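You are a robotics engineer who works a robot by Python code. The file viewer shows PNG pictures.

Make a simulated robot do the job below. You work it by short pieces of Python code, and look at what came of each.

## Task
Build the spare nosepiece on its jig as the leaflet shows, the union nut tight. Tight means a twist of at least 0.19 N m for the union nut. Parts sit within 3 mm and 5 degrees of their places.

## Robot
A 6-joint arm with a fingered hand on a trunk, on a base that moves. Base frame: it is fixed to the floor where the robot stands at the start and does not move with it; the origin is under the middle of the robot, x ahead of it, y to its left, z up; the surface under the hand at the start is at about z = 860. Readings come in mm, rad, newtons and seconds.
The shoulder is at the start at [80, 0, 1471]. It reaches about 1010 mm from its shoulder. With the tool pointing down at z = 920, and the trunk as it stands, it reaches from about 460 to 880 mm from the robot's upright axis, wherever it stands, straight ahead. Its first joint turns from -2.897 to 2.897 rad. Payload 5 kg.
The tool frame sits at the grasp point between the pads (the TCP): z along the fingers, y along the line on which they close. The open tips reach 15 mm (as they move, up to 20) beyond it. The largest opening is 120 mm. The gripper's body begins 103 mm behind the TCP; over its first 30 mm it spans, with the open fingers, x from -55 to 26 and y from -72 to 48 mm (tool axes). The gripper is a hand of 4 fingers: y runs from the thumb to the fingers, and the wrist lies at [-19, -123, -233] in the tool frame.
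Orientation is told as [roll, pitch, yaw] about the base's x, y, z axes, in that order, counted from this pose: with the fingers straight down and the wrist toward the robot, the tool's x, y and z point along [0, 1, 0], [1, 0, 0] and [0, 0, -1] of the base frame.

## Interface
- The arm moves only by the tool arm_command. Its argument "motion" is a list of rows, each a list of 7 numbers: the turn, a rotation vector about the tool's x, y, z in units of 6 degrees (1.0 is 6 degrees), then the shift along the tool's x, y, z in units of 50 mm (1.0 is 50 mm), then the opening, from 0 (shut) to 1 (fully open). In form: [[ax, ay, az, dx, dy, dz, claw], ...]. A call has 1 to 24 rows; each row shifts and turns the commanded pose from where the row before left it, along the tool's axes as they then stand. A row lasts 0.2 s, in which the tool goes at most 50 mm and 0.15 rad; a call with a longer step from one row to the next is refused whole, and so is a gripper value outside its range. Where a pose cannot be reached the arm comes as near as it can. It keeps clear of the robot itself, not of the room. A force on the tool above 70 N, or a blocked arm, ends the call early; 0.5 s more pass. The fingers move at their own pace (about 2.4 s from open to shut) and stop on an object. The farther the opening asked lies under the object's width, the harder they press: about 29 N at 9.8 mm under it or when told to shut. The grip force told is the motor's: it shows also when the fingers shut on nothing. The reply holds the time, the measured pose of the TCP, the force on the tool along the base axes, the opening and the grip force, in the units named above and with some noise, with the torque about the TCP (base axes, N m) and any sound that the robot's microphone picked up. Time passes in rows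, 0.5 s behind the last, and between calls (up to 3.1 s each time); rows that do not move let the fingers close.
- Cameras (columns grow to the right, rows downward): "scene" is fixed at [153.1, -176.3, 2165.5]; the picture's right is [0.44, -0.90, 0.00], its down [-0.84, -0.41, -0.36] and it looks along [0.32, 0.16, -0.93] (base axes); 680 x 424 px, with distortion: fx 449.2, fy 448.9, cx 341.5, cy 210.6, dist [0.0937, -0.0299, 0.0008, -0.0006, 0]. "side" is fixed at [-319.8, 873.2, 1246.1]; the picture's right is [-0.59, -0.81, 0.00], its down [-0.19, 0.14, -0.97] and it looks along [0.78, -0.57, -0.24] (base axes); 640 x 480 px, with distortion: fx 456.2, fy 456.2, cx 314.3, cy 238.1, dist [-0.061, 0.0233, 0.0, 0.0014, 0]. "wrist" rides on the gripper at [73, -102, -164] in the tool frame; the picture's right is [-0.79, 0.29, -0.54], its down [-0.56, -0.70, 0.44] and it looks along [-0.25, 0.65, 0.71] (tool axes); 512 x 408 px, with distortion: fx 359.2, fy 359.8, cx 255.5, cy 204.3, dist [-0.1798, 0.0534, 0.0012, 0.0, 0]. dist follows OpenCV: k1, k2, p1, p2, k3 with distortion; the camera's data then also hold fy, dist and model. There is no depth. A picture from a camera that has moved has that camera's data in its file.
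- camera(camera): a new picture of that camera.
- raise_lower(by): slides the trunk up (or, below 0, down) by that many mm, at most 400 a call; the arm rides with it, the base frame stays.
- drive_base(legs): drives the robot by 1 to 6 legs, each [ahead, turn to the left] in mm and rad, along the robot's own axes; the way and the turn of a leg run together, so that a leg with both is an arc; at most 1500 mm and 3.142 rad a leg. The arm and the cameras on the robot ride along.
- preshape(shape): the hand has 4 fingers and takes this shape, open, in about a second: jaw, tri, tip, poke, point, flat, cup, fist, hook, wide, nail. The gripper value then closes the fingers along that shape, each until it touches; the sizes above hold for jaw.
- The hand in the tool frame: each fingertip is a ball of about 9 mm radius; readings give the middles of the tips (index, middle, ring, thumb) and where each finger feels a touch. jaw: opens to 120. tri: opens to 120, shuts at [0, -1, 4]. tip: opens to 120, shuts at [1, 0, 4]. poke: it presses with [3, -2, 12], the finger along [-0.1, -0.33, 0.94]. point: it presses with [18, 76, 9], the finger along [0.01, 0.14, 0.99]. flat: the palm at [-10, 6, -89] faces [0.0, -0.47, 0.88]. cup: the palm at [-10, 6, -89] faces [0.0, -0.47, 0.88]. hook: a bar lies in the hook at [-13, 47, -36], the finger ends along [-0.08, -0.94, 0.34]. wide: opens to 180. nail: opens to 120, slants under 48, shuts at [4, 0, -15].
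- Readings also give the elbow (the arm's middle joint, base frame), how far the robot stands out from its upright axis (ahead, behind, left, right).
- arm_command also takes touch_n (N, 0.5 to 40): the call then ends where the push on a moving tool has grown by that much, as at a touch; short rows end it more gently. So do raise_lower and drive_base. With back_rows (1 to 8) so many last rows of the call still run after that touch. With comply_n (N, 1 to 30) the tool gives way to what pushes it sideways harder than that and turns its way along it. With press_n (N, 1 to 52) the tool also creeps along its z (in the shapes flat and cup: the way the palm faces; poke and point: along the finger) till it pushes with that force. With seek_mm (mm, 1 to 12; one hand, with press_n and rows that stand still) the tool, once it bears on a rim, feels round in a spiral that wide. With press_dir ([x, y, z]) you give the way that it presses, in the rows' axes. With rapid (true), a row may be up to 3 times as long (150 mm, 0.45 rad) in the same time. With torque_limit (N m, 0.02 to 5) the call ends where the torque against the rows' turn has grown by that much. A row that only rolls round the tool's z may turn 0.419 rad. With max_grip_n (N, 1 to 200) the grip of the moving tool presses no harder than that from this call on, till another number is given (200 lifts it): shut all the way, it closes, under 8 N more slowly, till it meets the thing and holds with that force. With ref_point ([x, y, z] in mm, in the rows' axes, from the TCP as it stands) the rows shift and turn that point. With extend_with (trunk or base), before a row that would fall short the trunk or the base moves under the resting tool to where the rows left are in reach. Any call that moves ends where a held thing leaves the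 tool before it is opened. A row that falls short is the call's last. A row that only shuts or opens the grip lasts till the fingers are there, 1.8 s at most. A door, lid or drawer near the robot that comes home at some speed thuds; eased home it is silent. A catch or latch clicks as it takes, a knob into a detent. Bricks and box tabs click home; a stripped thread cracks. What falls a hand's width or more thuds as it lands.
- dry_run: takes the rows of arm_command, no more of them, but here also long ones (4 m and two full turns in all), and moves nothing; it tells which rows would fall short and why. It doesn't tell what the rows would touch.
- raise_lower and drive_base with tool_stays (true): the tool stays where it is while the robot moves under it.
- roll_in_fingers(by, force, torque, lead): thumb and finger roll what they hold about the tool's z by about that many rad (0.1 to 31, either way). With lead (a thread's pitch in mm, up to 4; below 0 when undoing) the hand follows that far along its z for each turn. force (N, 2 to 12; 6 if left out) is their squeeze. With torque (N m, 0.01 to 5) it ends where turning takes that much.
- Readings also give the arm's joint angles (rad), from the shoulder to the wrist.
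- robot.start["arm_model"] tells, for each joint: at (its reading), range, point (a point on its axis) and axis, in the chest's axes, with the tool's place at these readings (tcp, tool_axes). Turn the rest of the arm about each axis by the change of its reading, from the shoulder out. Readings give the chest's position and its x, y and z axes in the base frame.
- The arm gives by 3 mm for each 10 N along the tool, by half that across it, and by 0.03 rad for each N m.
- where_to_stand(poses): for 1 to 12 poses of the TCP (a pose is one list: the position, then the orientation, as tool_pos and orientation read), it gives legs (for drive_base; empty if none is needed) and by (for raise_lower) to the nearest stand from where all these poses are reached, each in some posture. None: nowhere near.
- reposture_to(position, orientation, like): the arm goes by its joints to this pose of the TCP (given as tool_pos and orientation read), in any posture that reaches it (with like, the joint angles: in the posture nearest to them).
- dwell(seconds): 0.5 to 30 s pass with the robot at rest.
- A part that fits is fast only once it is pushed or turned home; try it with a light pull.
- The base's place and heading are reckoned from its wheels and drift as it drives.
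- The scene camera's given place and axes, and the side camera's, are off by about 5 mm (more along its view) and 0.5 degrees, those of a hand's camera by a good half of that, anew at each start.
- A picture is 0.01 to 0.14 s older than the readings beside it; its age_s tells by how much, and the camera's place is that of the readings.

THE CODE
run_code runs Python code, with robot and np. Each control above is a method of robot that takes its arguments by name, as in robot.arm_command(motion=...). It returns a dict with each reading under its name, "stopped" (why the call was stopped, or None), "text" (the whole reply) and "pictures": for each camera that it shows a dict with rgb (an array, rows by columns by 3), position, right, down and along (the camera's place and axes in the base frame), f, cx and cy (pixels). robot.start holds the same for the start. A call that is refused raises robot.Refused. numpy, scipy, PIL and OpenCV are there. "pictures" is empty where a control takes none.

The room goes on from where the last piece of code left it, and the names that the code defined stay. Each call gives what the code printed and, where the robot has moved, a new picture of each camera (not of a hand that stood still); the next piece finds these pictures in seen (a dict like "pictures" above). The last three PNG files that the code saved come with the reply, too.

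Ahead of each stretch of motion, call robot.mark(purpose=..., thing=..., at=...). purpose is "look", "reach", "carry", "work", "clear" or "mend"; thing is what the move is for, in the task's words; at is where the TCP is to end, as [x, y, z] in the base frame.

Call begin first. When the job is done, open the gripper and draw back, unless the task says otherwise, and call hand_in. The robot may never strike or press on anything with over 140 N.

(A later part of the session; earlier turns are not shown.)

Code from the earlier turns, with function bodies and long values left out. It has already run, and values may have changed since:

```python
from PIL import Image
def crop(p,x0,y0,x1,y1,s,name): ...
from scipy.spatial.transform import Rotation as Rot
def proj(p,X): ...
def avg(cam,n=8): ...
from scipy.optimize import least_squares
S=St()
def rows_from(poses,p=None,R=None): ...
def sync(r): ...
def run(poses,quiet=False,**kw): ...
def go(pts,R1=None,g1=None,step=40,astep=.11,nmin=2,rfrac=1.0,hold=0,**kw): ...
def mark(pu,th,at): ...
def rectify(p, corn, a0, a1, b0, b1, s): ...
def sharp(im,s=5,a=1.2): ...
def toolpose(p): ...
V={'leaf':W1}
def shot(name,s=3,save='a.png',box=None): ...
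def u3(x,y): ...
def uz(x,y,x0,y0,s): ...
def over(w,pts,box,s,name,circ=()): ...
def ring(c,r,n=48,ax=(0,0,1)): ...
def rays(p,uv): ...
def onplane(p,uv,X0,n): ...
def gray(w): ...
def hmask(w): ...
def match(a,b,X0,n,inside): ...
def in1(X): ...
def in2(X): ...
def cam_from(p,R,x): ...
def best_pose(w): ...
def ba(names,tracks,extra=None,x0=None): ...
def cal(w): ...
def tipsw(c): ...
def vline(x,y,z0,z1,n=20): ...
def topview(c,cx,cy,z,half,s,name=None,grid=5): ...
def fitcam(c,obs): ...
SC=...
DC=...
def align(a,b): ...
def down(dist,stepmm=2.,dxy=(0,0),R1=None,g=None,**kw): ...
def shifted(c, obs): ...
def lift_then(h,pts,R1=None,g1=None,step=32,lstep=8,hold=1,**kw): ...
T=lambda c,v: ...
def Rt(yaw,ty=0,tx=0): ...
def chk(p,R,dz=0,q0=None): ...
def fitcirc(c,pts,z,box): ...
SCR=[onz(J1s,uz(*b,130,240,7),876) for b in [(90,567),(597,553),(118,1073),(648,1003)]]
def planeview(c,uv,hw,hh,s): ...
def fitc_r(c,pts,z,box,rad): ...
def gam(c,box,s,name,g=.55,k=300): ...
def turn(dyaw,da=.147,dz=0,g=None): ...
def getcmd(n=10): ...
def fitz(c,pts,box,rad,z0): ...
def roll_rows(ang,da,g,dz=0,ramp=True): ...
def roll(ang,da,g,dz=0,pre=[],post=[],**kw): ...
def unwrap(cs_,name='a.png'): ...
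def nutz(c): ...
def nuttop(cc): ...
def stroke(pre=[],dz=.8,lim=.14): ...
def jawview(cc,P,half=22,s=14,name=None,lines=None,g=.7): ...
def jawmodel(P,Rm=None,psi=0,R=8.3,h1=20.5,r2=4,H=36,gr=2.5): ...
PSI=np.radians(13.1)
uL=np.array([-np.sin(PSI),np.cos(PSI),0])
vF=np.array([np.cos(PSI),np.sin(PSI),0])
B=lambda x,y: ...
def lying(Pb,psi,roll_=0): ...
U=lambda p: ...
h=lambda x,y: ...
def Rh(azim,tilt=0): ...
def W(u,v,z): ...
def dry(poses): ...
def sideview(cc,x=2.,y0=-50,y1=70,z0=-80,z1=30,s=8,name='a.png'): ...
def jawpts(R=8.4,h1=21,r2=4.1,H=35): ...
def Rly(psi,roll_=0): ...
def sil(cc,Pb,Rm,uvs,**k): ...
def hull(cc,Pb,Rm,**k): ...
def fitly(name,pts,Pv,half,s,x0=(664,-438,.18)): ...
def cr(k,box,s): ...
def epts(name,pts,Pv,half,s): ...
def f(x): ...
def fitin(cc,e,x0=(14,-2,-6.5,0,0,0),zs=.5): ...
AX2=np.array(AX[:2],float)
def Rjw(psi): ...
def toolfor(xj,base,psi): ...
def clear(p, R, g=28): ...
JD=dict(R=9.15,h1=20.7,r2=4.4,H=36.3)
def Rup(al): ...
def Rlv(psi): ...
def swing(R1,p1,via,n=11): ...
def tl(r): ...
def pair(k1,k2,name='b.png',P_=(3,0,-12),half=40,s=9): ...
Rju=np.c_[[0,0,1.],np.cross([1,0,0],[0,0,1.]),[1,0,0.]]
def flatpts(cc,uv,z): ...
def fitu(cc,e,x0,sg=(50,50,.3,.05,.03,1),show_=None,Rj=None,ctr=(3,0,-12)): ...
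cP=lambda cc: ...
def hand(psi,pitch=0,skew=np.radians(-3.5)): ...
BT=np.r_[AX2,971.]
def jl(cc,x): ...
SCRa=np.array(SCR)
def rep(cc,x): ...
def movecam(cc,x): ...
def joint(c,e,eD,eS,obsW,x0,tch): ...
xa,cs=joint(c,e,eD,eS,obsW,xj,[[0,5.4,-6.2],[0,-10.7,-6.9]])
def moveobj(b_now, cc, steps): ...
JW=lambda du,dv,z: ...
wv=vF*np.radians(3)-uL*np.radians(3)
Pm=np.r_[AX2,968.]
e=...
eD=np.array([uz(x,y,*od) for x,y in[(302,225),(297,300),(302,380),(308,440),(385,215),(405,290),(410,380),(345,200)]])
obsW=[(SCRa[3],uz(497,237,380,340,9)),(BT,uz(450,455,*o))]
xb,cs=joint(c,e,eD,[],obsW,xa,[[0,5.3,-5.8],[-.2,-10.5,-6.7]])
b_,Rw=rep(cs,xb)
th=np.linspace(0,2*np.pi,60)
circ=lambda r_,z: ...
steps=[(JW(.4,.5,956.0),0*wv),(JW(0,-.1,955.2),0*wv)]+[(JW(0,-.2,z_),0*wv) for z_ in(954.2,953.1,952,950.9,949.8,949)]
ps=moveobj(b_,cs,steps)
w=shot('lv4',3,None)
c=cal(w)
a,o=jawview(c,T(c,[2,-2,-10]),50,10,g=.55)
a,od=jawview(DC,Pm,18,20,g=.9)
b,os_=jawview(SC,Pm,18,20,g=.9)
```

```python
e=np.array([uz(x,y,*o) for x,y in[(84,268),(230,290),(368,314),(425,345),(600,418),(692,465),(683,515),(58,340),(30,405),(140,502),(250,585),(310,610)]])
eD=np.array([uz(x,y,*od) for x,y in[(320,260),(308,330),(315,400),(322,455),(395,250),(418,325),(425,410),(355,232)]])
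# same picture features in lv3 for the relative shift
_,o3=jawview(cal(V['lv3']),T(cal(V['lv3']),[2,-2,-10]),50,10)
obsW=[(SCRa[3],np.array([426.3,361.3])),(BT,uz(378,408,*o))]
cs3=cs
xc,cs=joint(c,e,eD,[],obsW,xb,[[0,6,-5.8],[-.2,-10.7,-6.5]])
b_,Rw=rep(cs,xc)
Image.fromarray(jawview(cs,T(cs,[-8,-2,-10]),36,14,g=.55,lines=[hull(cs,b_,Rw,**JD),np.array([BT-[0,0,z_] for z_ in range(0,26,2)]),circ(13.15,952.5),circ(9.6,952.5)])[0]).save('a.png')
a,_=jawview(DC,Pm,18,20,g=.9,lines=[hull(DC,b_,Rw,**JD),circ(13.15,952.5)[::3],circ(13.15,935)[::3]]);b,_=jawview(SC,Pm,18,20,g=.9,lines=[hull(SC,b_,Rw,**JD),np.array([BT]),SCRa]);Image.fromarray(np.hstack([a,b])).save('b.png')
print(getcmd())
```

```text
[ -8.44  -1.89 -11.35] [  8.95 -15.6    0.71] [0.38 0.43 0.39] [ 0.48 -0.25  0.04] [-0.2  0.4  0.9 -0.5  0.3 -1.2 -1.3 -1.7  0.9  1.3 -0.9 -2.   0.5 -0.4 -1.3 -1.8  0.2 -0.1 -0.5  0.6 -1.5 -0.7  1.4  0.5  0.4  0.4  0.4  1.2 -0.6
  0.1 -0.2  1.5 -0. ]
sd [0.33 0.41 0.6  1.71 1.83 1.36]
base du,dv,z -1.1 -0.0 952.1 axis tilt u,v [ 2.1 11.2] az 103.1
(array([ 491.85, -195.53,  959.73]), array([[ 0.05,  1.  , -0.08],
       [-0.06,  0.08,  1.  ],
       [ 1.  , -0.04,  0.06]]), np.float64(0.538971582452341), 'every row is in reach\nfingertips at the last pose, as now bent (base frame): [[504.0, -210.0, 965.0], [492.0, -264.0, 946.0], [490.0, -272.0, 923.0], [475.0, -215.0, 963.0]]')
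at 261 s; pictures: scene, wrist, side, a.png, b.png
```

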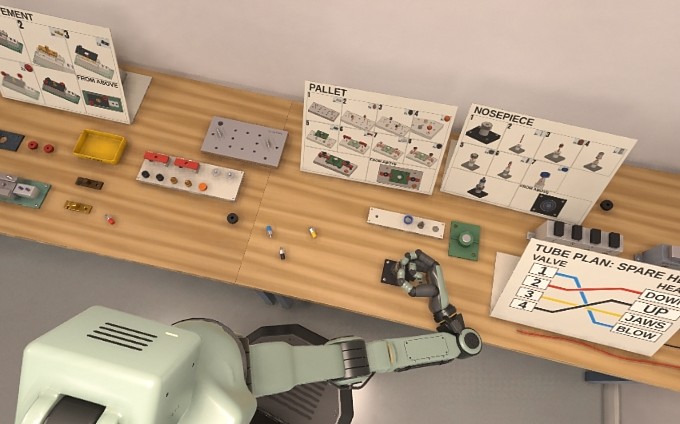

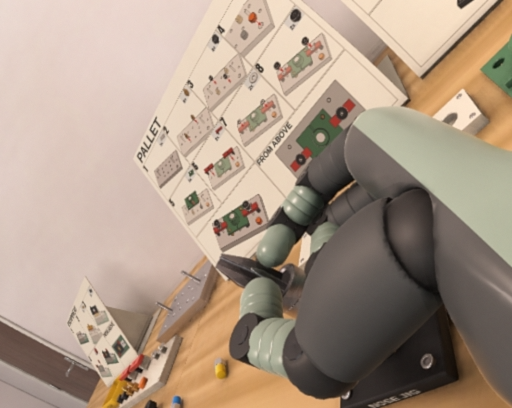

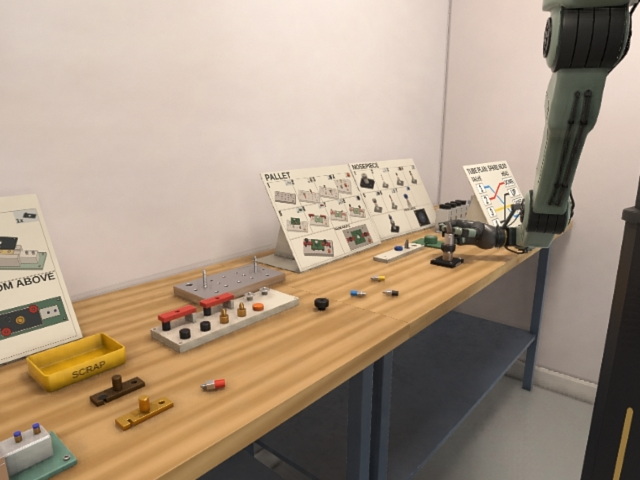

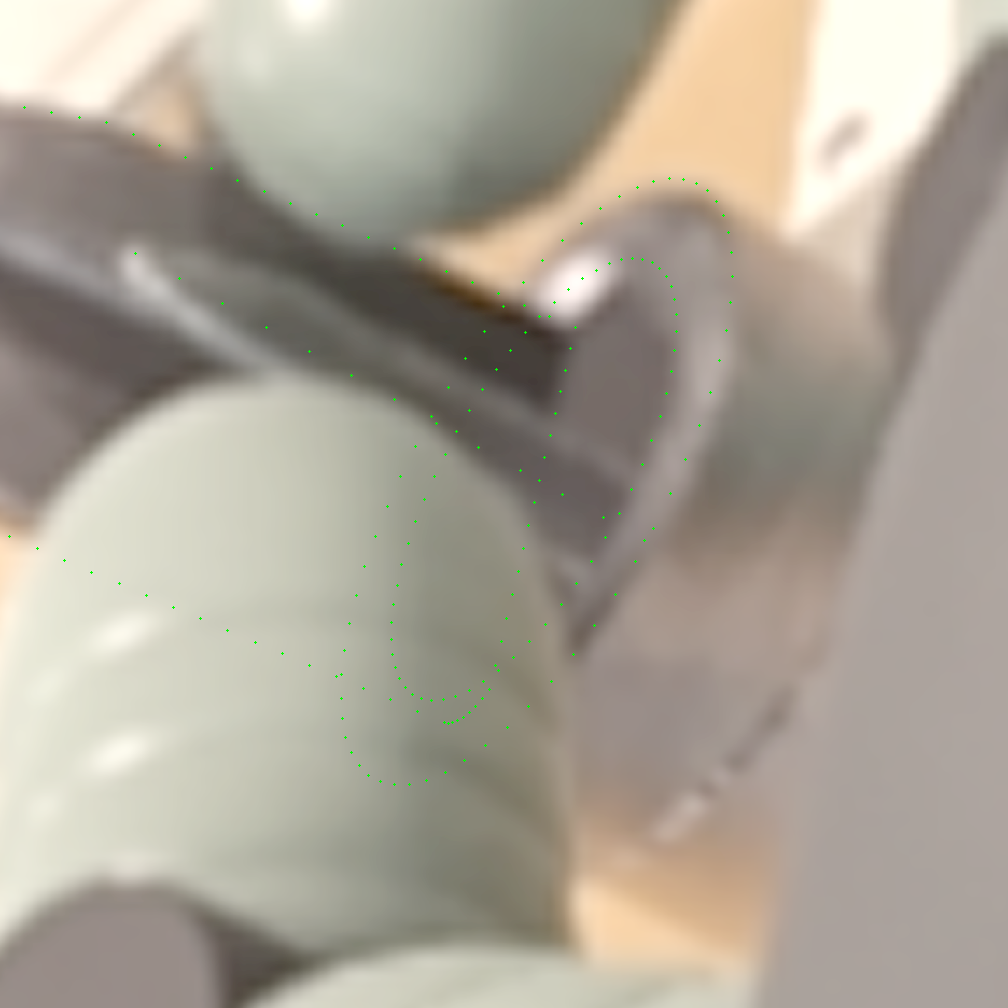

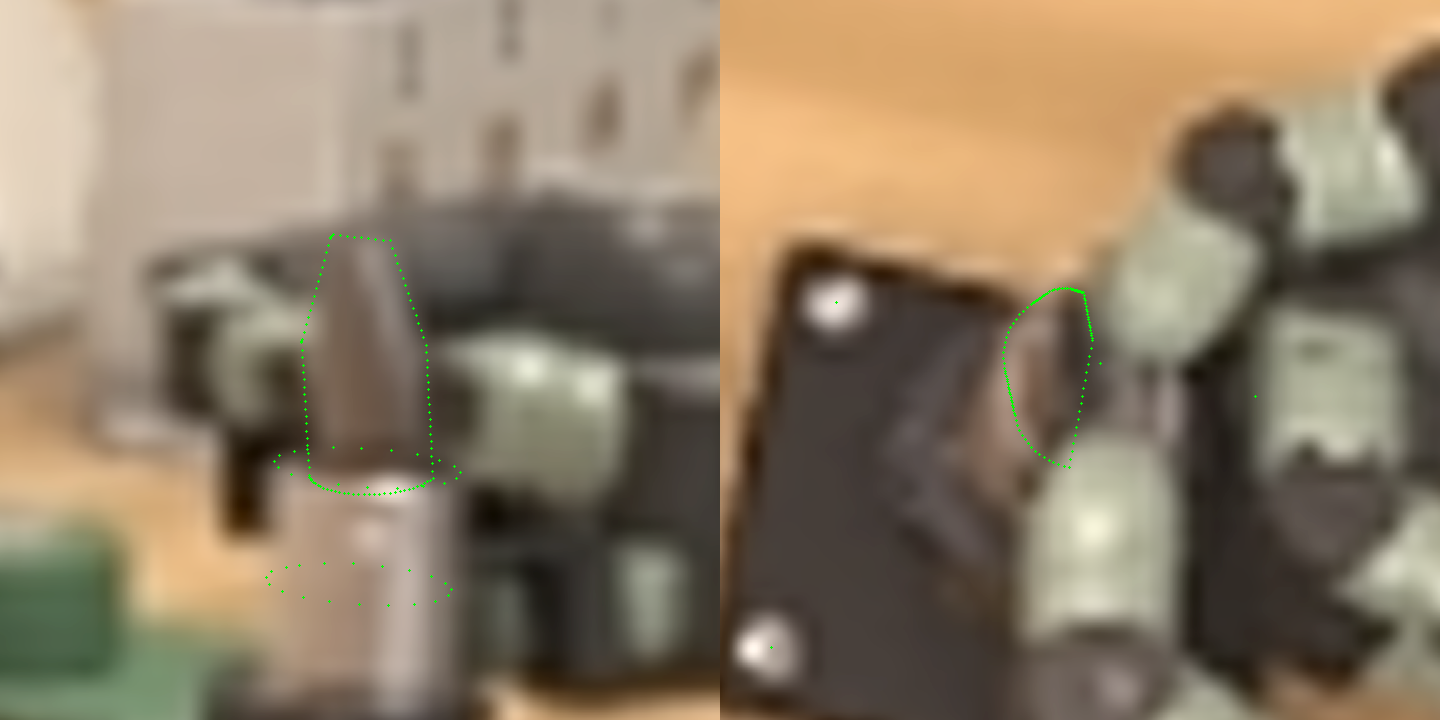

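```python
p0=S.p.copy()
ps=[(p0+vF*du+uL*dv+[0,0,dz],S.R,0) for du,dv,dz in[(.6,0,.2),(1.0,-.1,-.3),(1.0,-.3,-1.1),(1.0,-.4,-1.9),(1.0,-.5,-2.7),(1.0,-.5,-3.4)]]
r=run(ps,touch_n=2.5)
w=shot('lv5',3,None);c=cal(w);print(c['tp'],S.p)
SC['rgb']=avg('scene',24)['rgb'];DC['rgb']=avg('side',24)['rgb']
rep(c,xc)
a,o=jawview(c,T(c,[2,-2,-10]),50,10,g=.55);Image.fromarray(a).save('a.png')
a,od=jawview(DC,Pm,18,20,g=.9);b,os_=jawview(SC,Pm,18,20,g=.9);Image.fromarray(np.hstack([a,b])).save('b.png')
```

```text
stopped=stopped in row 6: the force on the tool changed by as much as was asked; the commanded pose now lies on the row's line, as far along as the tool got; t=262.5; tool_pos=[492.5, -196.2, 956.6]; orientation=[1.634, 0.016, 0.068]; contact_force=[-0.2, -0.5, 0.8]; moment=[-0.02, 0.02, 0.0]; finger_gap=6.7; grasp_force=5.1; fingertips=[[5.5, 12.4, -13.9], [-10.6, -3.1, -66.5], [-33.5, -5.8, -76.3], [2.4, -18.2, -15.5]]
   | touch: [[-0.4, 6.2, -5.7], -, -, [2.5, -12.0, -7.8]]
   | joints allow a turn about the tool's z of: [0.524, -0.349]
   | stopped in row 6: the force on the tool changed by as much as was asked; the commanded pose now lies on the row's line, as far along as the tool got
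   cmd [ 492.5 -196.2  956.6] [1.634, 0.016, 0.068]
[ 494.02 -195.83  957.77] [ 492.5 -196.2  956.6]
base du,dv,z -0.4 -1.1 948.7 axis tilt u,v [ 2.4 11.7] az 103.0
at 262 s; pictures: scene, wrist, side, a.png, b.png
```

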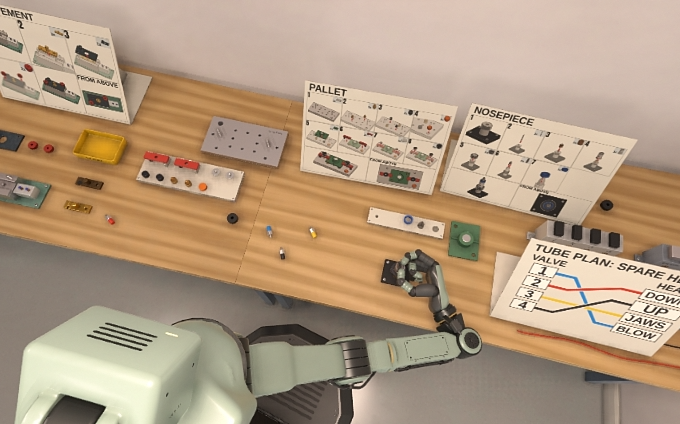

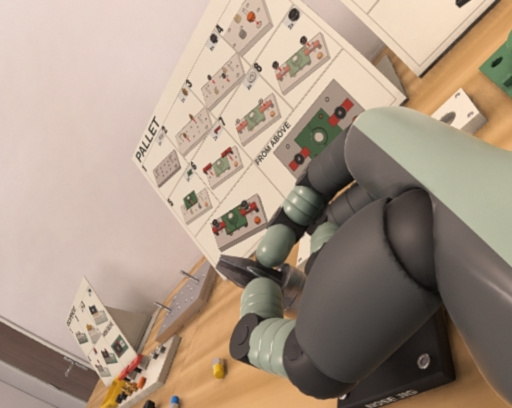

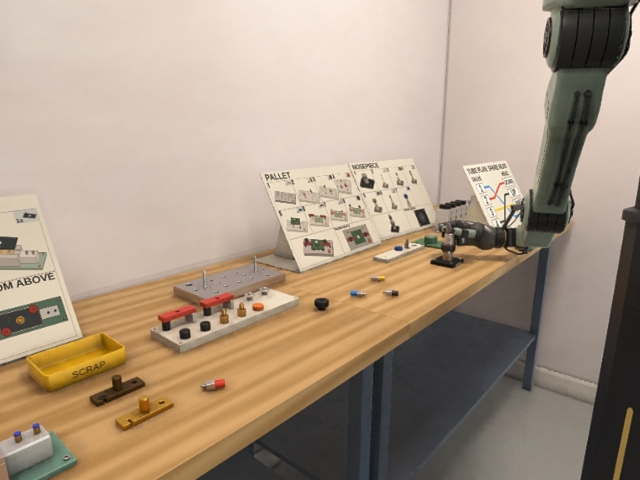

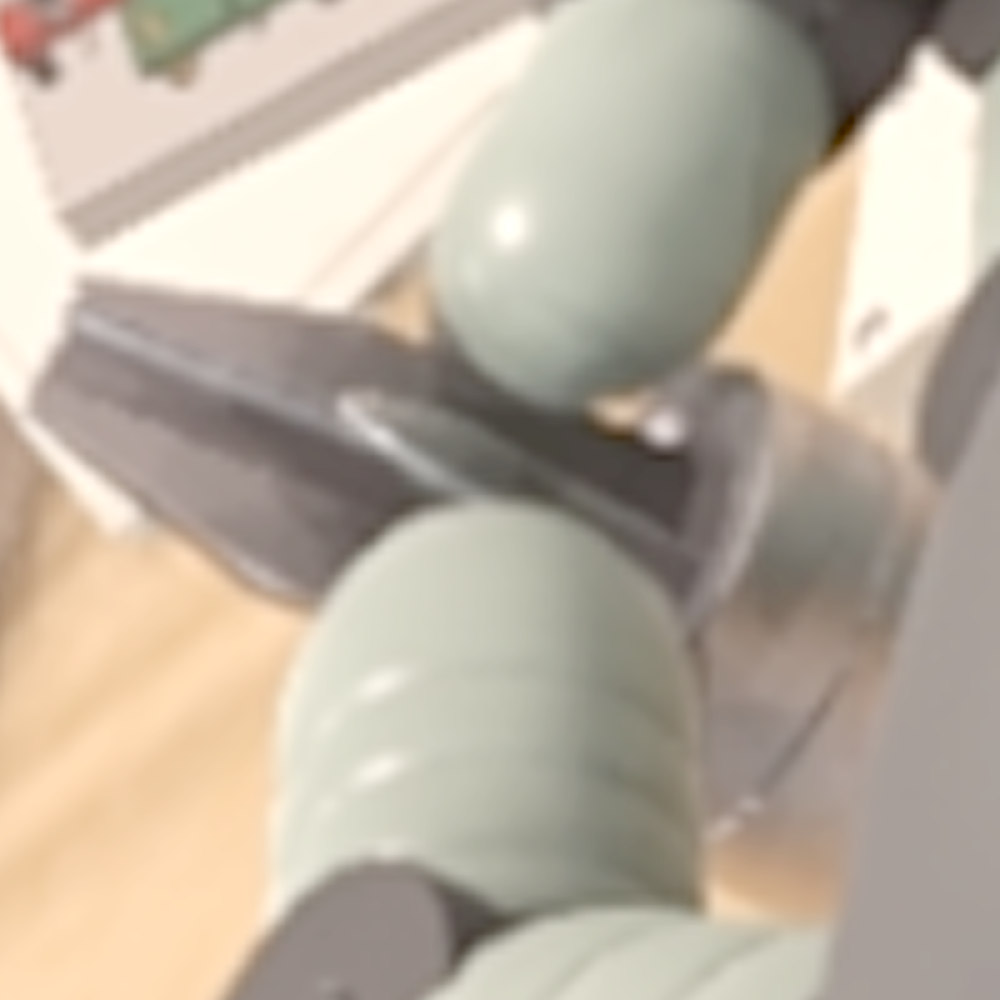

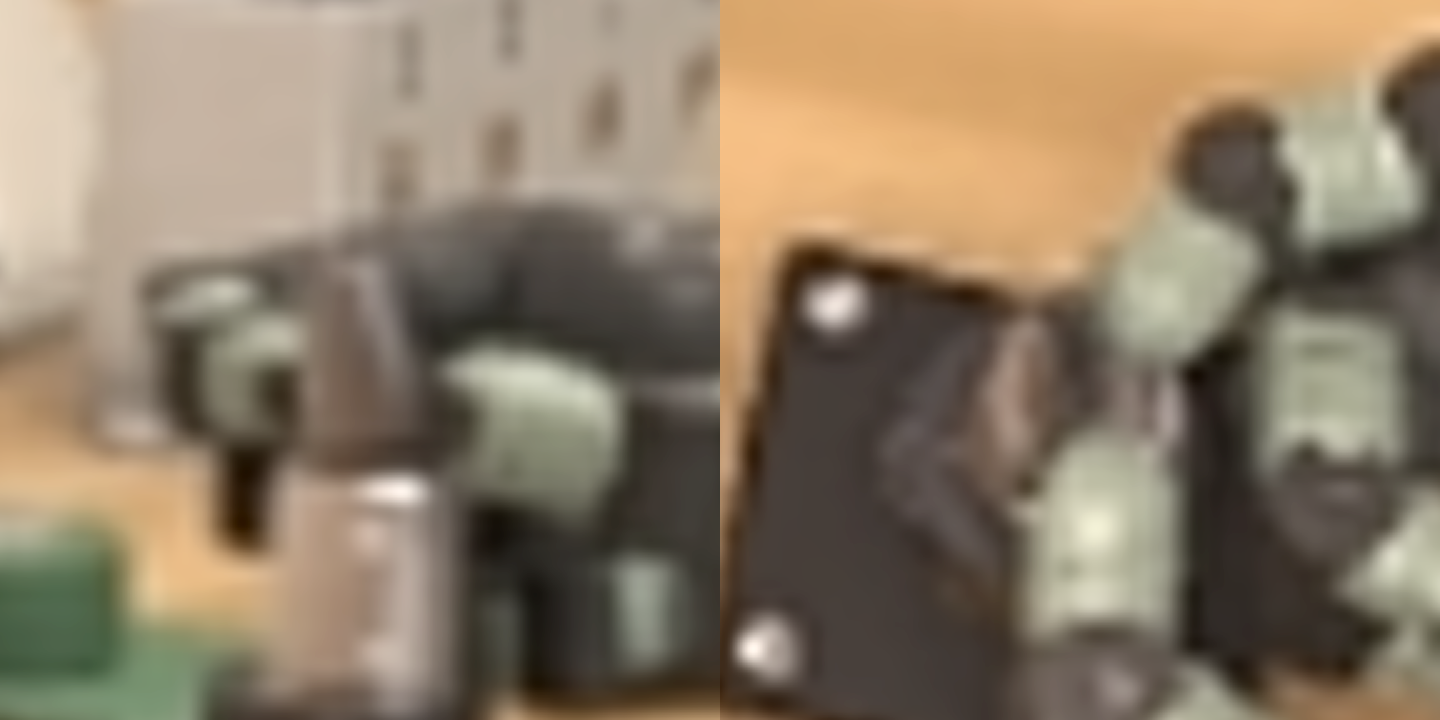

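```python
mark('clear','left jaw',S.p)
r=run([(S.p+[0,0,.5],S.R,26/120)]*2)
w=shot('lv6',3,None);c=cal(w)
SC['rgb']=avg('scene',16)['rgb'];DC['rgb']=avg('side',16)['rgb']
a,o=jawview(c,T(c,[2,-2,-10]),50,10,g=.55);Image.fromarray(a).save('a.png')
a,od=jawview(DC,Pm,18,20,g=.9);b,os_=jawview(SC,Pm,18,20,g=.9);Image.fromarray(np.hstack([a,b])).save('b.png')
```

```text
stopped=None; t=263.9; tool_pos=[492.4, -196.0, 956.9]; orientation=[1.634, 0.016, 0.068]; contact_force=[0.3, -0.9, 0.4]; moment=[0.0, 0.02, -0.01]; finger_gap=26.8; grasp_force=0.1; fingertips=[[3.6, 22.4, -14.1], [-11.9, -3.4, -55.9], [-32.8, -7.9, -65.7], [3.3, -24.1, -15.9]]
   | joints allow a turn about the tool's z of: [0.524, -0.349]
   cmd [ 492.5 -196.2  957.1] [1.634, 0.016, 0.068]
at 264 s; pictures: scene, wrist, side, a.png, b.png
```

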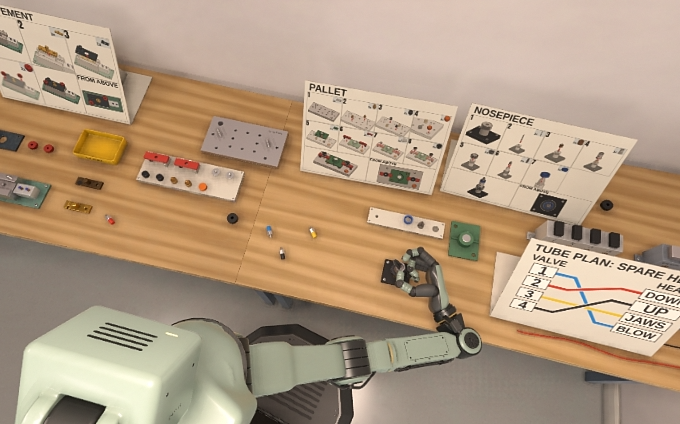

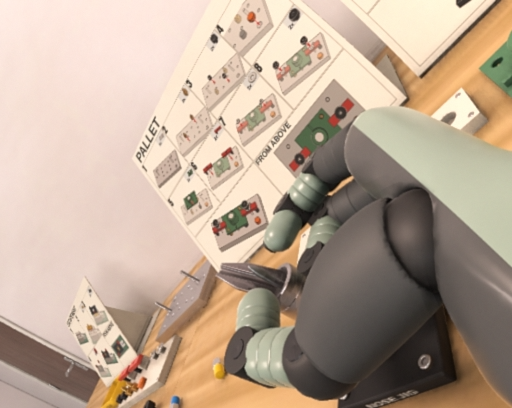

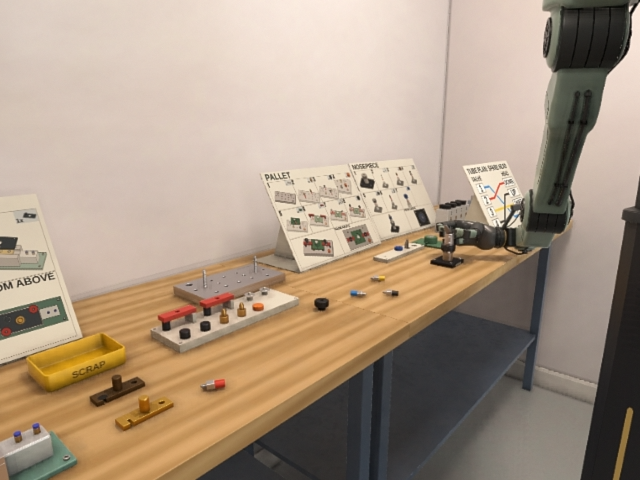

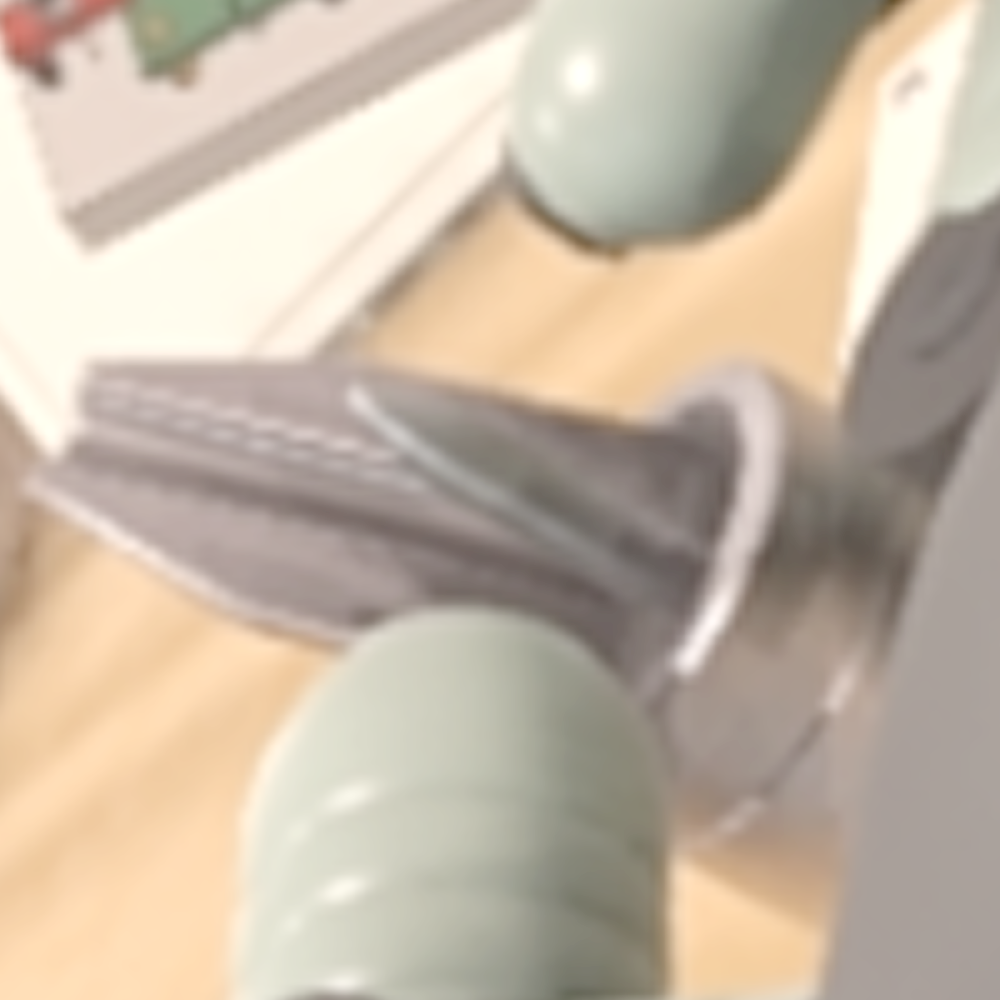

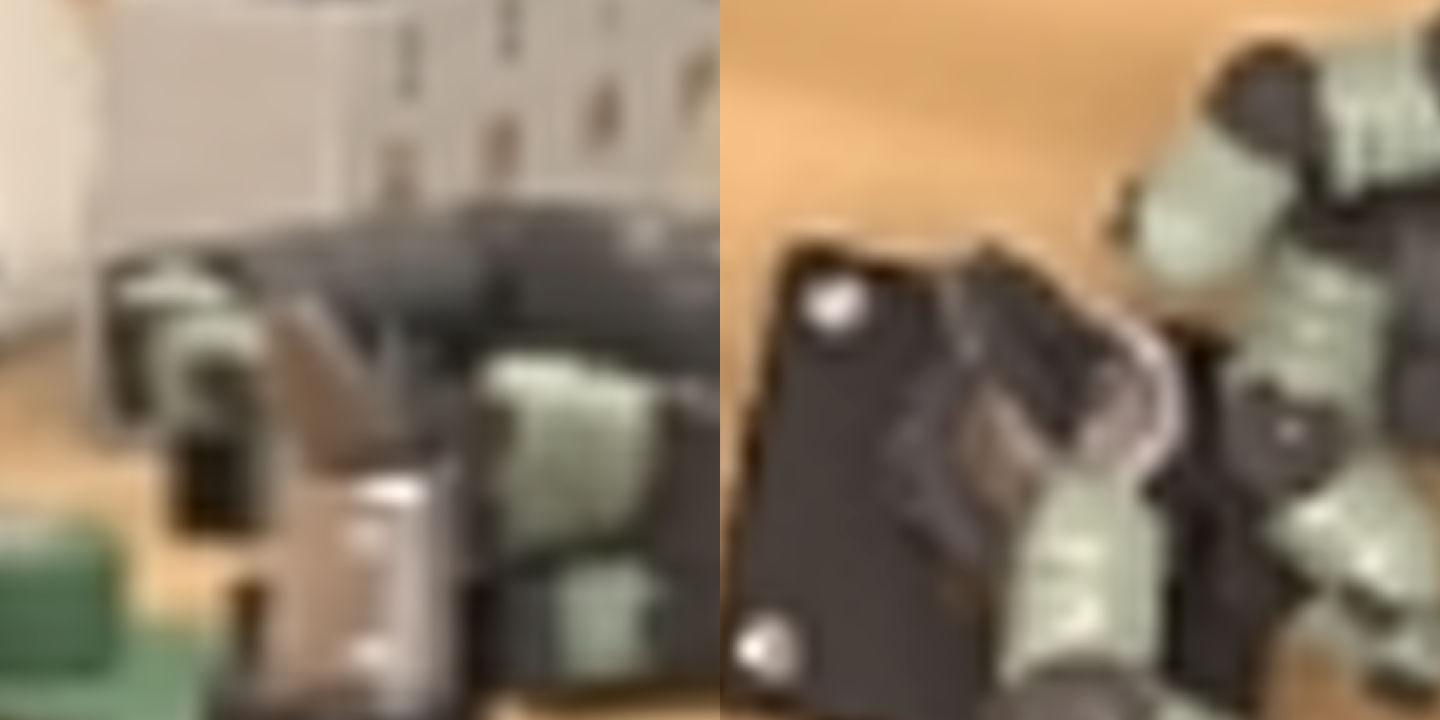

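```python
e=np.array([uz(x,y,*o) for x,y in[(88,362),(200,360),(335,358),(480,388),(640,420),(24,488),(110,545),(215,603),(290,632),(345,648)]])
eD=np.array([uz(x,y,*od) for x,y in[(258,312),(265,370),(285,425),(305,460),(305,292),(345,335),(385,395),(405,440)]])
eS=np.array([uz(x-720,y,*os_) for x,y in[(985,243),(1040,280),(1085,318),(935,280),(960,350),(1000,400),(1045,440)]])
obsW=[(SCRa[3],np.array([423.3,361.2])),(BT,uz(348,385,*o))]
def jointw(c,e,eD,eS,obsW,b0,R0_,prior=None):
    def f(x):
        cc=movecam(c,x[6:]);b_=x[:3];Rw=Rot.from_rotvec(x[3:6]).as_matrix()@R0_
        return np.r_[sil(cc,b_,Rw,e,**JD)/.5,sil(DC,b_,Rw,eD,**JD)/.4 if len(eD) else [],sil(SC,b_,Rw,eS,**JD)/.5 if len(eS) else [],np.ravel([(proj(cc,X)-uv)/.6 for X,uv in obsW]),x[6:9]/1.,x[9:]/.007,(x[:3]-b0)/3]
    s=least_squares(f,np.r_[b0,np.zeros(9)]);x=s.x;print(s.fun.round(1));print('sd',np.sqrt(np.diag(np.linalg.inv(s.jac.T@s.jac)))[:6]*[1,1,1,57,57,57])
    return x[:3],Rot.from_rotvec(x[3:6]).as_matrix()@R0_,movecam(c,x[6:])
def repw(b_,Rw):
    d=b_-np.r_[AX2,0];print('base du,dv,z',(d@vF).round(1),(d@uL).round(1),b_[2].round(1),'axis u,v',np.degrees(np.arcsin([Rw[:,2]@vF,Rw[:,2]@uL])).round(1),'tilt',np.degrees(np.arccos(Rw[2,2])).round(1),'az',np.degrees(np.arctan2(Rw[1,0],Rw[0,0])).round(1))
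b_,Rw,cs=jointw(c,e,eD,eS,obsW,JW(0,-1,951),Rot.from_rotvec(-vF*np.radians(35)).as_matrix()@Rjw(PSI+np.pi/2));repw(b_,Rw)
L=jawmodel(b_,Rw,gr=2.7,**JD)
Image.fromarray(jawview(cs,T(cs,[2,-2,-10]),50,10,g=.55,lines=L+[np.array([BT-[0,0,z_] for z_ in range(0,26,2)]),circ(13.15,952.5)])[0]).save('a.png')
a,_=jawview(DC,Pm,18,20,g=.9,lines=[hull(DC,b_,Rw,**JD),np.array([BT])]);b,_=jawview(SC,Pm,18,20,g=.9,lines=[hull(SC,b_,Rw,**JD),np.array([BT]),circ(13.15,952.5)[::2]]);Image.fromarray(np.hstack([a,b])).save('b.png')
```

```text
[-0.3  0.   0.3 -0.4 -0.4 -0.1  0.7 -0.3 -0.8 -0.1 -0.3 -0.8 -1.  -1.3  0.  -0.6 -1.  -1.2  0.7 -0.2  0.2  0.1 -0.1 -0.1 -0.3 -0.7 -0.6  0.1  0.8
 -0.1  1.7  0.3  0.2 -1.   0.1  0.1 -0.   0.5]
sd [0.5  0.66 0.73 1.97 1.49 2.19]
base du,dv,z 0.2 -1.1 952.4 axis u,v [ 7.8 36.9] tilt 38.0 az 110.3
at 264 s; pictures: a.png, b.png
```

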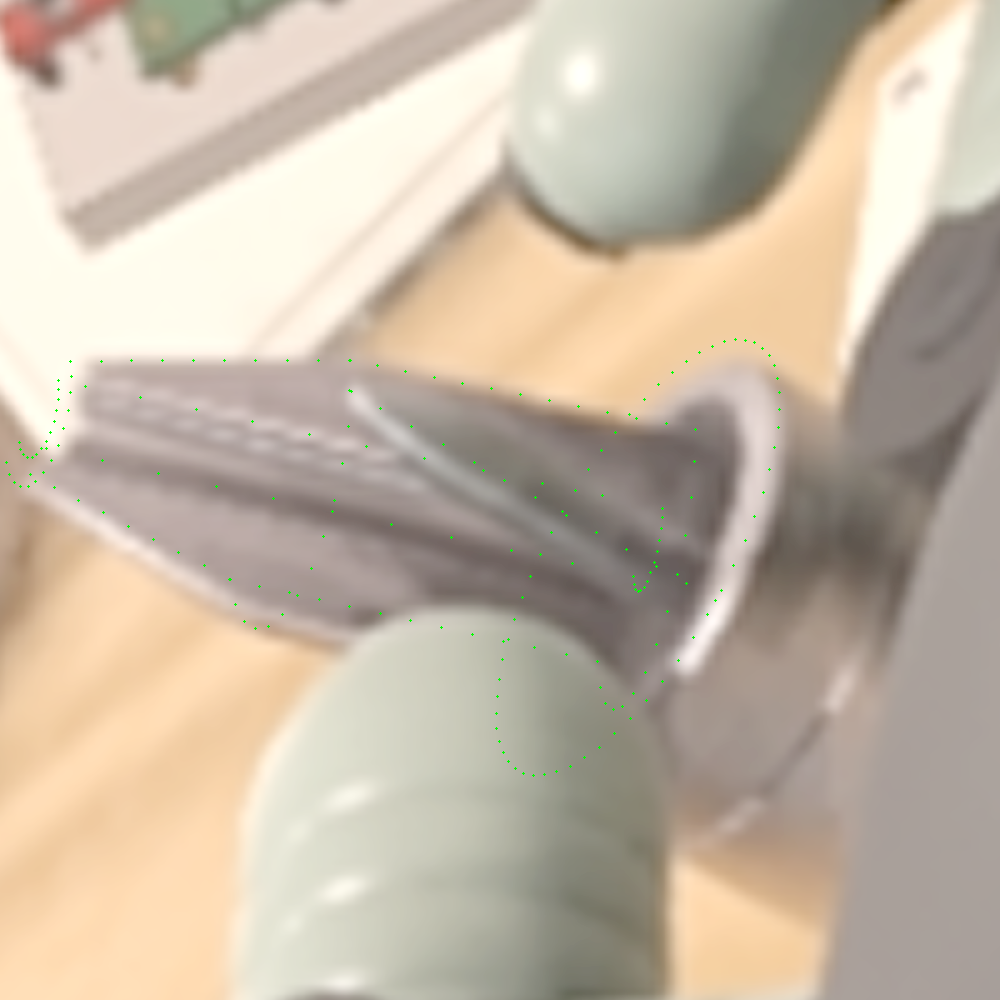

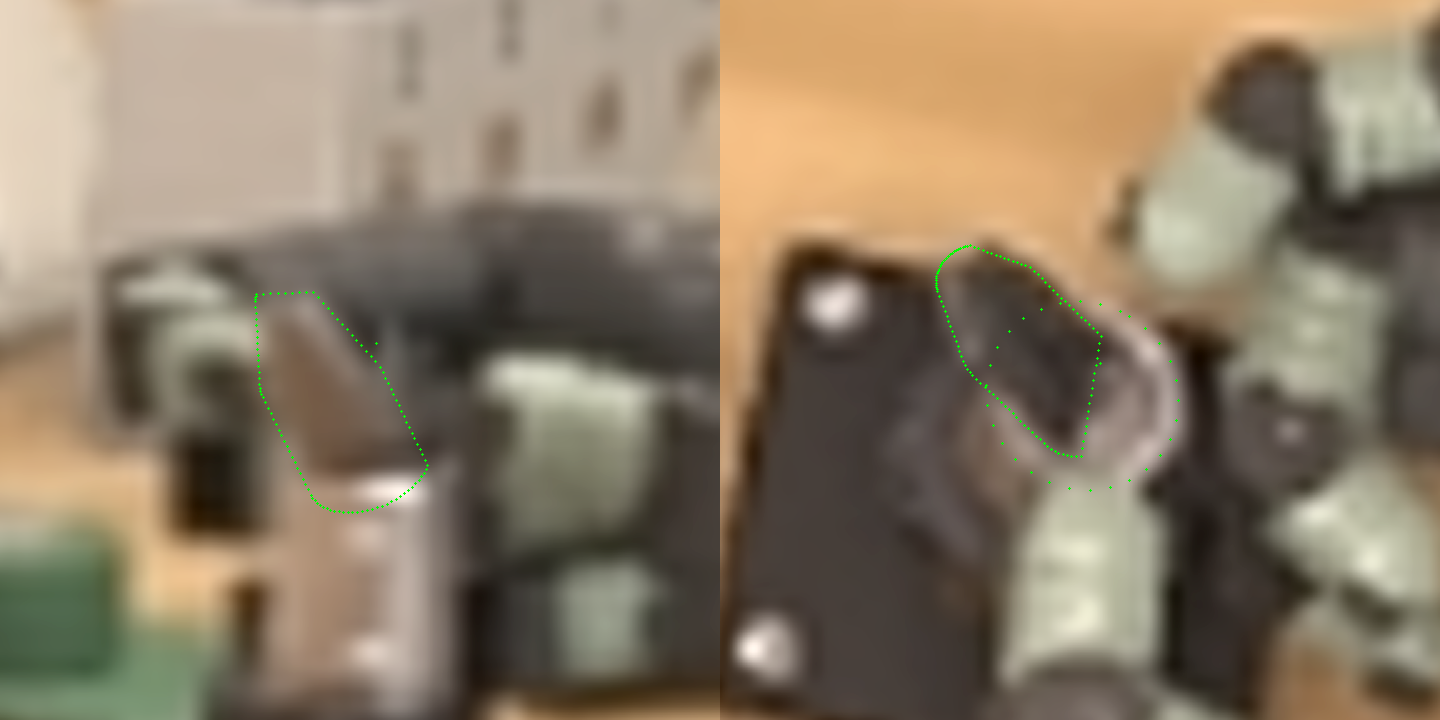

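```python
r=robot.dwell(seconds=.5);S.r=r
shot('lv7',3,None);pair('lv6','lv7',P_=(8,-2,-6))
d=np.abs(V['lv7']['rgb'].astype(float)-V['lv6']['rgb']).mean(2)[255:295,215:290];print(d.mean(),d.max())
```

```text
2.780111111111111 57.333333333333336
at 264 s; pictures: scene, wrist, side, b.png
```

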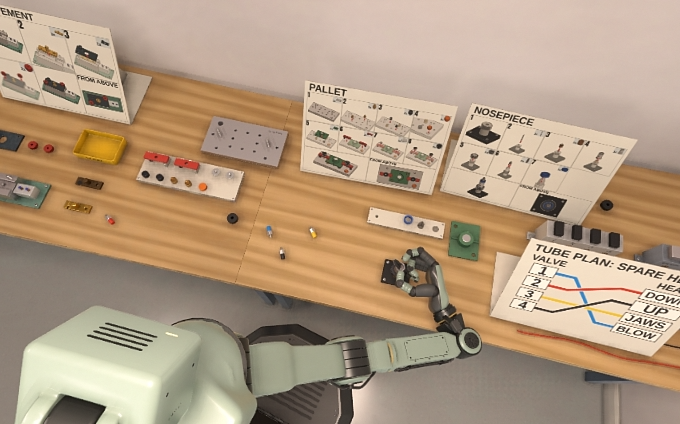

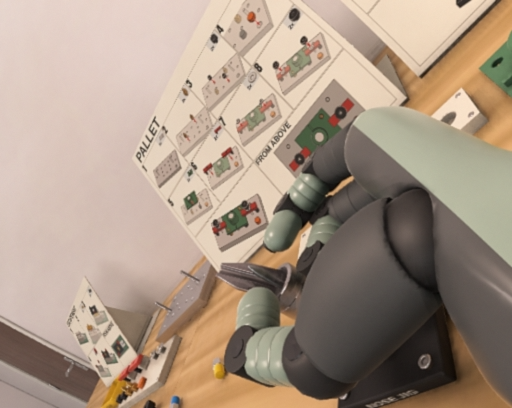

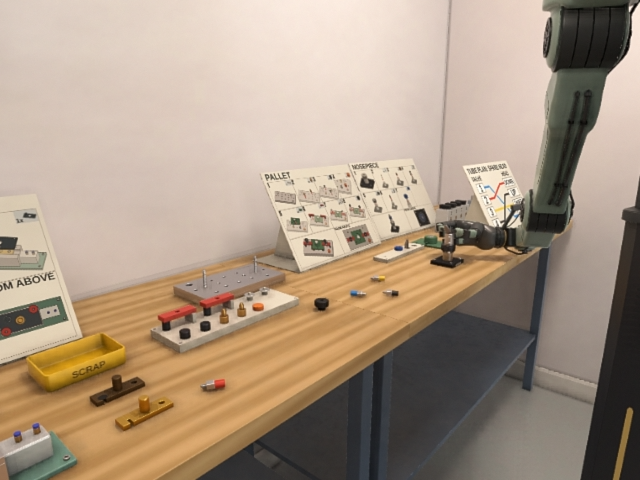

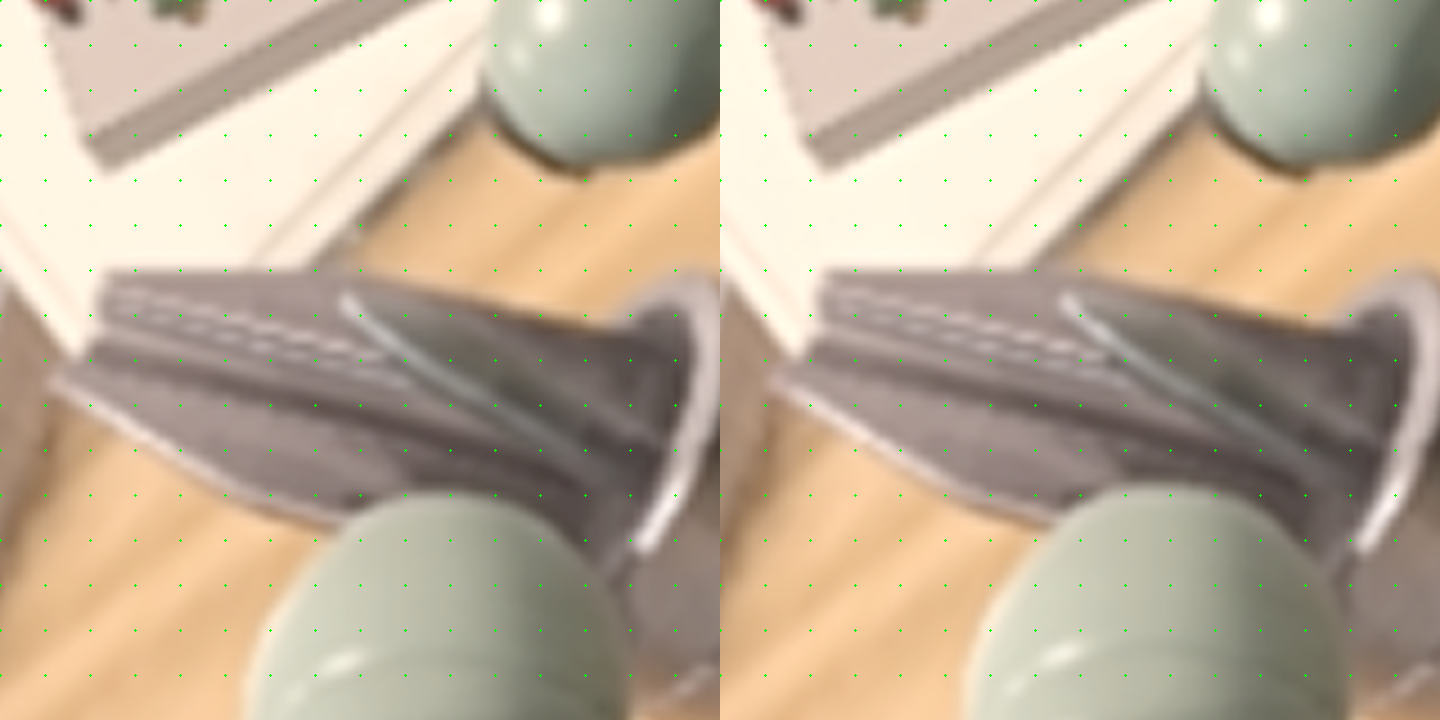

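```python
Fp=np.array([4,-1.8,-13.5]);RV=Rt(np.radians(3))
def fpath(Fpts,n,R0_,R1,rs=(0,1),gs=None,Fp=Fp):
    # smooth path of the fingertip point, the turn spread between fractions rs
    P_=np.array(Fpts,float)
    for it in range(4):
        Q=[P_[0]]
        for i in range(len(P_)-1):
            if i>0: Q.append(.75*P_[i]+.25*P_[i+1])
            if i<len(P_)-2: Q.append(.25*P_[i]+.75*P_[i+1])
        Q.append(P_[-1]);P_=np.array(Q)
    s=np.r_[0,np.cumsum(np.linalg.norm(np.diff(P_,axis=0),axis=1))];w_=Rot.from_matrix(R0_.T@R1).as_rotvec()
    v=np.minimum(1,np.minimum(np.arange(n)+.6,n-np.arange(n)-.4)/max(1,.2*n));u_=np.cumsum(v)/v.sum();out=[]
    i0,i1=rs[0]*n,rs[1]*n;vr=np.clip(np.minimum(np.arange(n)+1-i0,i1-np.arange(n))/2.5,0,1);ur=np.cumsum(vr)/vr.sum()
    for i,t in enumerate(u_):
        F_=np.array([np.interp(t*s[-1],s,P_[:,k]) for k in range(3)]);R_=R0_@Rot.from_rotvec(w_*ur[i]).as_matrix()
        out.append((F_-R_@Fp,R_,S.g if gs is None else gs(i)))
    return out
F0=S.p+S.R@Fp
ps=fpath([F0,JW(0,-17,970),JW(0,-24,1000),JW(2,5,1014),JW(7,39,1008),JW(7,39,972)],24,S.R,RV,(.12,.8),lambda i:S.g if i<7 else 0)
for p_,R_,g_ in ps: 
    f_=lambda v:(np.array(U(p_+R_@np.array(v,float)))-[U(JW(0,0,0))[0],U(JW(0,0,0))[1],0]).round()
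    print(f_(Fp),'mid',f_([-20,5,-28]),'ring',f_([-41,0,-38]),'wr z',f_([-19,-123,-233])[2],round(g_,2))
print(max(np.linalg.norm(np.array(rows_from(ps))[:,:3],axis=1))*np.radians(6));dry(ps)
```

```text
[ -2.  -5. 961.] mid [  2. -19. 936.] ring [ -4. -26. 914.] wr z 926.0 0.22
[ -2.  -7. 962.] mid [  3. -20. 937.] ring [ -4. -28. 916.] wr z 927.0 0.22
[ -1. -10. 965.] mid [  3. -24. 940.] ring [ -4. -31. 918.] wr z 931.0 0.22
[ -1. -14. 968.] mid [  3. -29. 944.] ring [ -3. -38. 923.] wr z 945.0 0.22
[ -0. -17. 974.] mid [  4. -34. 951.] ring [ -4. -45. 931.] wr z 972.0 0.22
[  0. -19. 981.] mid [  3. -39. 960.] ring [ -4. -52. 941.] wr z 1003.0 0.22
[  0. -21. 988.] mid [  3. -43. 969.] ring [ -5. -58. 952.] wr z 1034.0 0.22
[  0. -21. 995.] mid [  3. -44. 979.] ring [ -5. -61. 964.] wr z 1064.0 0
[   0.  -18. 1001.] mid [  3. -43. 988.] ring [ -6. -61. 974.] wr z 1093.0 0
[   1.  -12. 1006.] mid [  3. -39. 995.] ring [ -6. -58. 984.] wr z 1119.0 0
[   1.   -6. 1009.] mid [   3.  -33. 1001.] ring [ -6. -54. 992.] wr z 1143.0 0
[   2.    1. 1011.] mid [   4.  -27. 1006.] ring [  -5.  -49. 1000.] wr z 1163.0 0
[   3.    8. 1012.] mid [   4.  -21. 1010.] ring [  -4.  -42. 1006.] wr z 1181.0 0
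[   4.   15. 1012.] mid [   5.  -14. 1013.] ring [  -4.  -36. 1012.] wr z 1196.0 0
[   4.   22. 1011.] mid [   6.   -6. 1016.] ring [  -3.  -28. 1017.] wr z 1207.0 0
[   6.   29. 1009.] mid [   8.    1. 1016.] ring [  -1.  -21. 1020.] wr z 1215.0 0
[   6.   34. 1005.] mid [   8.    8. 1015.] ring [  -0.  -14. 1022.] wr z 1218.0 0
[  7.  38. 998.] mid [   9.   12. 1011.] ring [   0.   -8. 1020.] wr z 1216.0 0
[  7.  39. 991.] mid [   9.   14. 1006.] ring [   1.   -6. 1015.] wr z 1211.0 0
[  7.  39. 984.] mid [ 10.  14. 999.] ring [   1.   -6. 1009.] wr z 1204.0 0
[  7.  39. 979.] mid [ 10.  14. 994.] ring [   1.   -6. 1004.] wr z 1199.0 0
[  7.  39. 975.] mid [ 10.  14. 990.] ring [   1.   -6. 1000.] wr z 1195.0 0
[  7.  39. 973.] mid [ 10.  14. 987.] ring [  1.  -6. 997.] wr z 1192.0 0
[  7.  39. 972.] mid [ 10.  14. 986.] ring [  1.  -6. 996.] wr z 1192.0 0
0.11052437514979956
every row is in reach
fingertips at the last pose, as now bent (base frame): [[516.0, -164.0, 974.0], [490.0, -181.0, 1016.0], [487.0, -203.0, 1026.0], [471.0, -168.0, 976.0]]
at 264 s; pictures: scene, wrist, side
```

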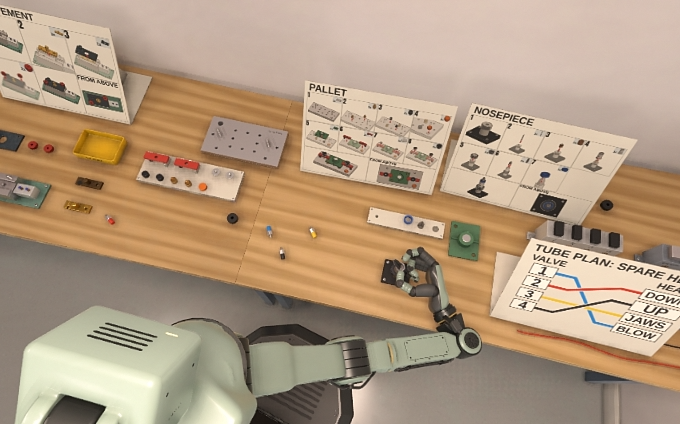

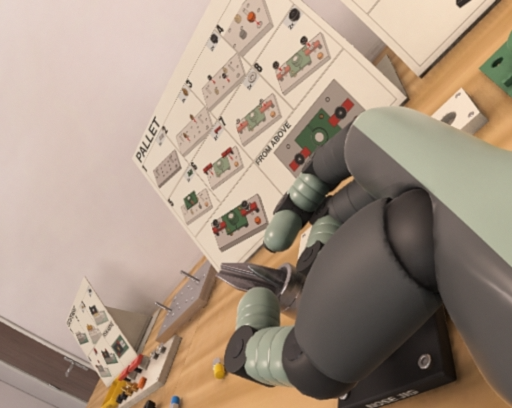

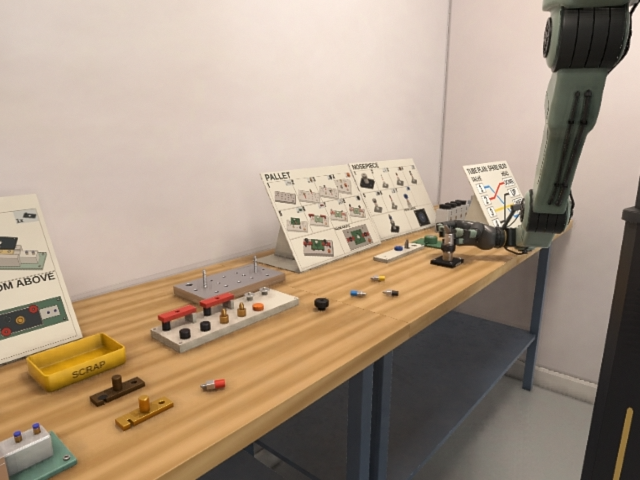

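```python
ps=fpath([F0,JW(0,-17,970),JW(0,-24,1000),JW(2,5,1015),JW(7,41,1010),JW(7,40,974)],24,S.R,RV,(.12,.78),lambda i:S.g if i<7 else 0)
mark('mend','left jaw',ps[-1][0])
r=run(ps)
w=shot('up1',3,'a.png');c=cal(w)
SC['rgb']=avg('scene',12)['rgb'];DC['rgb']=avg('side',12)['rgb']
a,od=jawview(DC,Pm,22,16,g=.9);b,os_=jawview(SC,Pm,22,16,g=.9);Image.fromarray(np.hstack([a,b])).save('b.png')
Image.fromarray(jawview(c,JW(3,12,965),55,9,g=.6,lines=[hull(c,b_,Rw,**JD),circ(13.15,952.5)])[0]).save('c.png')
```

```text
stopped=None; t=269.6; tool_pos=[494.4, -169.9, 963.1]; orientation=[-0.003, 0.002, 0.05]; contact_force=[0.5, -0.2, 0.3]; moment=[0.03, 0.03, -0.04]; finger_gap=0.1; grasp_force=5.0; fingertips=[[5.7, 4.0, -15.0], [-10.9, -3.4, -67.0], [-33.4, -5.8, -76.0], [2.6, -9.0, -16.2]]
   | joints allow a turn about the tool's z of: [1.571, -0.698]
   cmd [ 492.56 -168.95  960.5 ] [0.0, 0.0, 0.052]
at 270 s; pictures: scene, wrist, side, a.png, b.png, c.png
```

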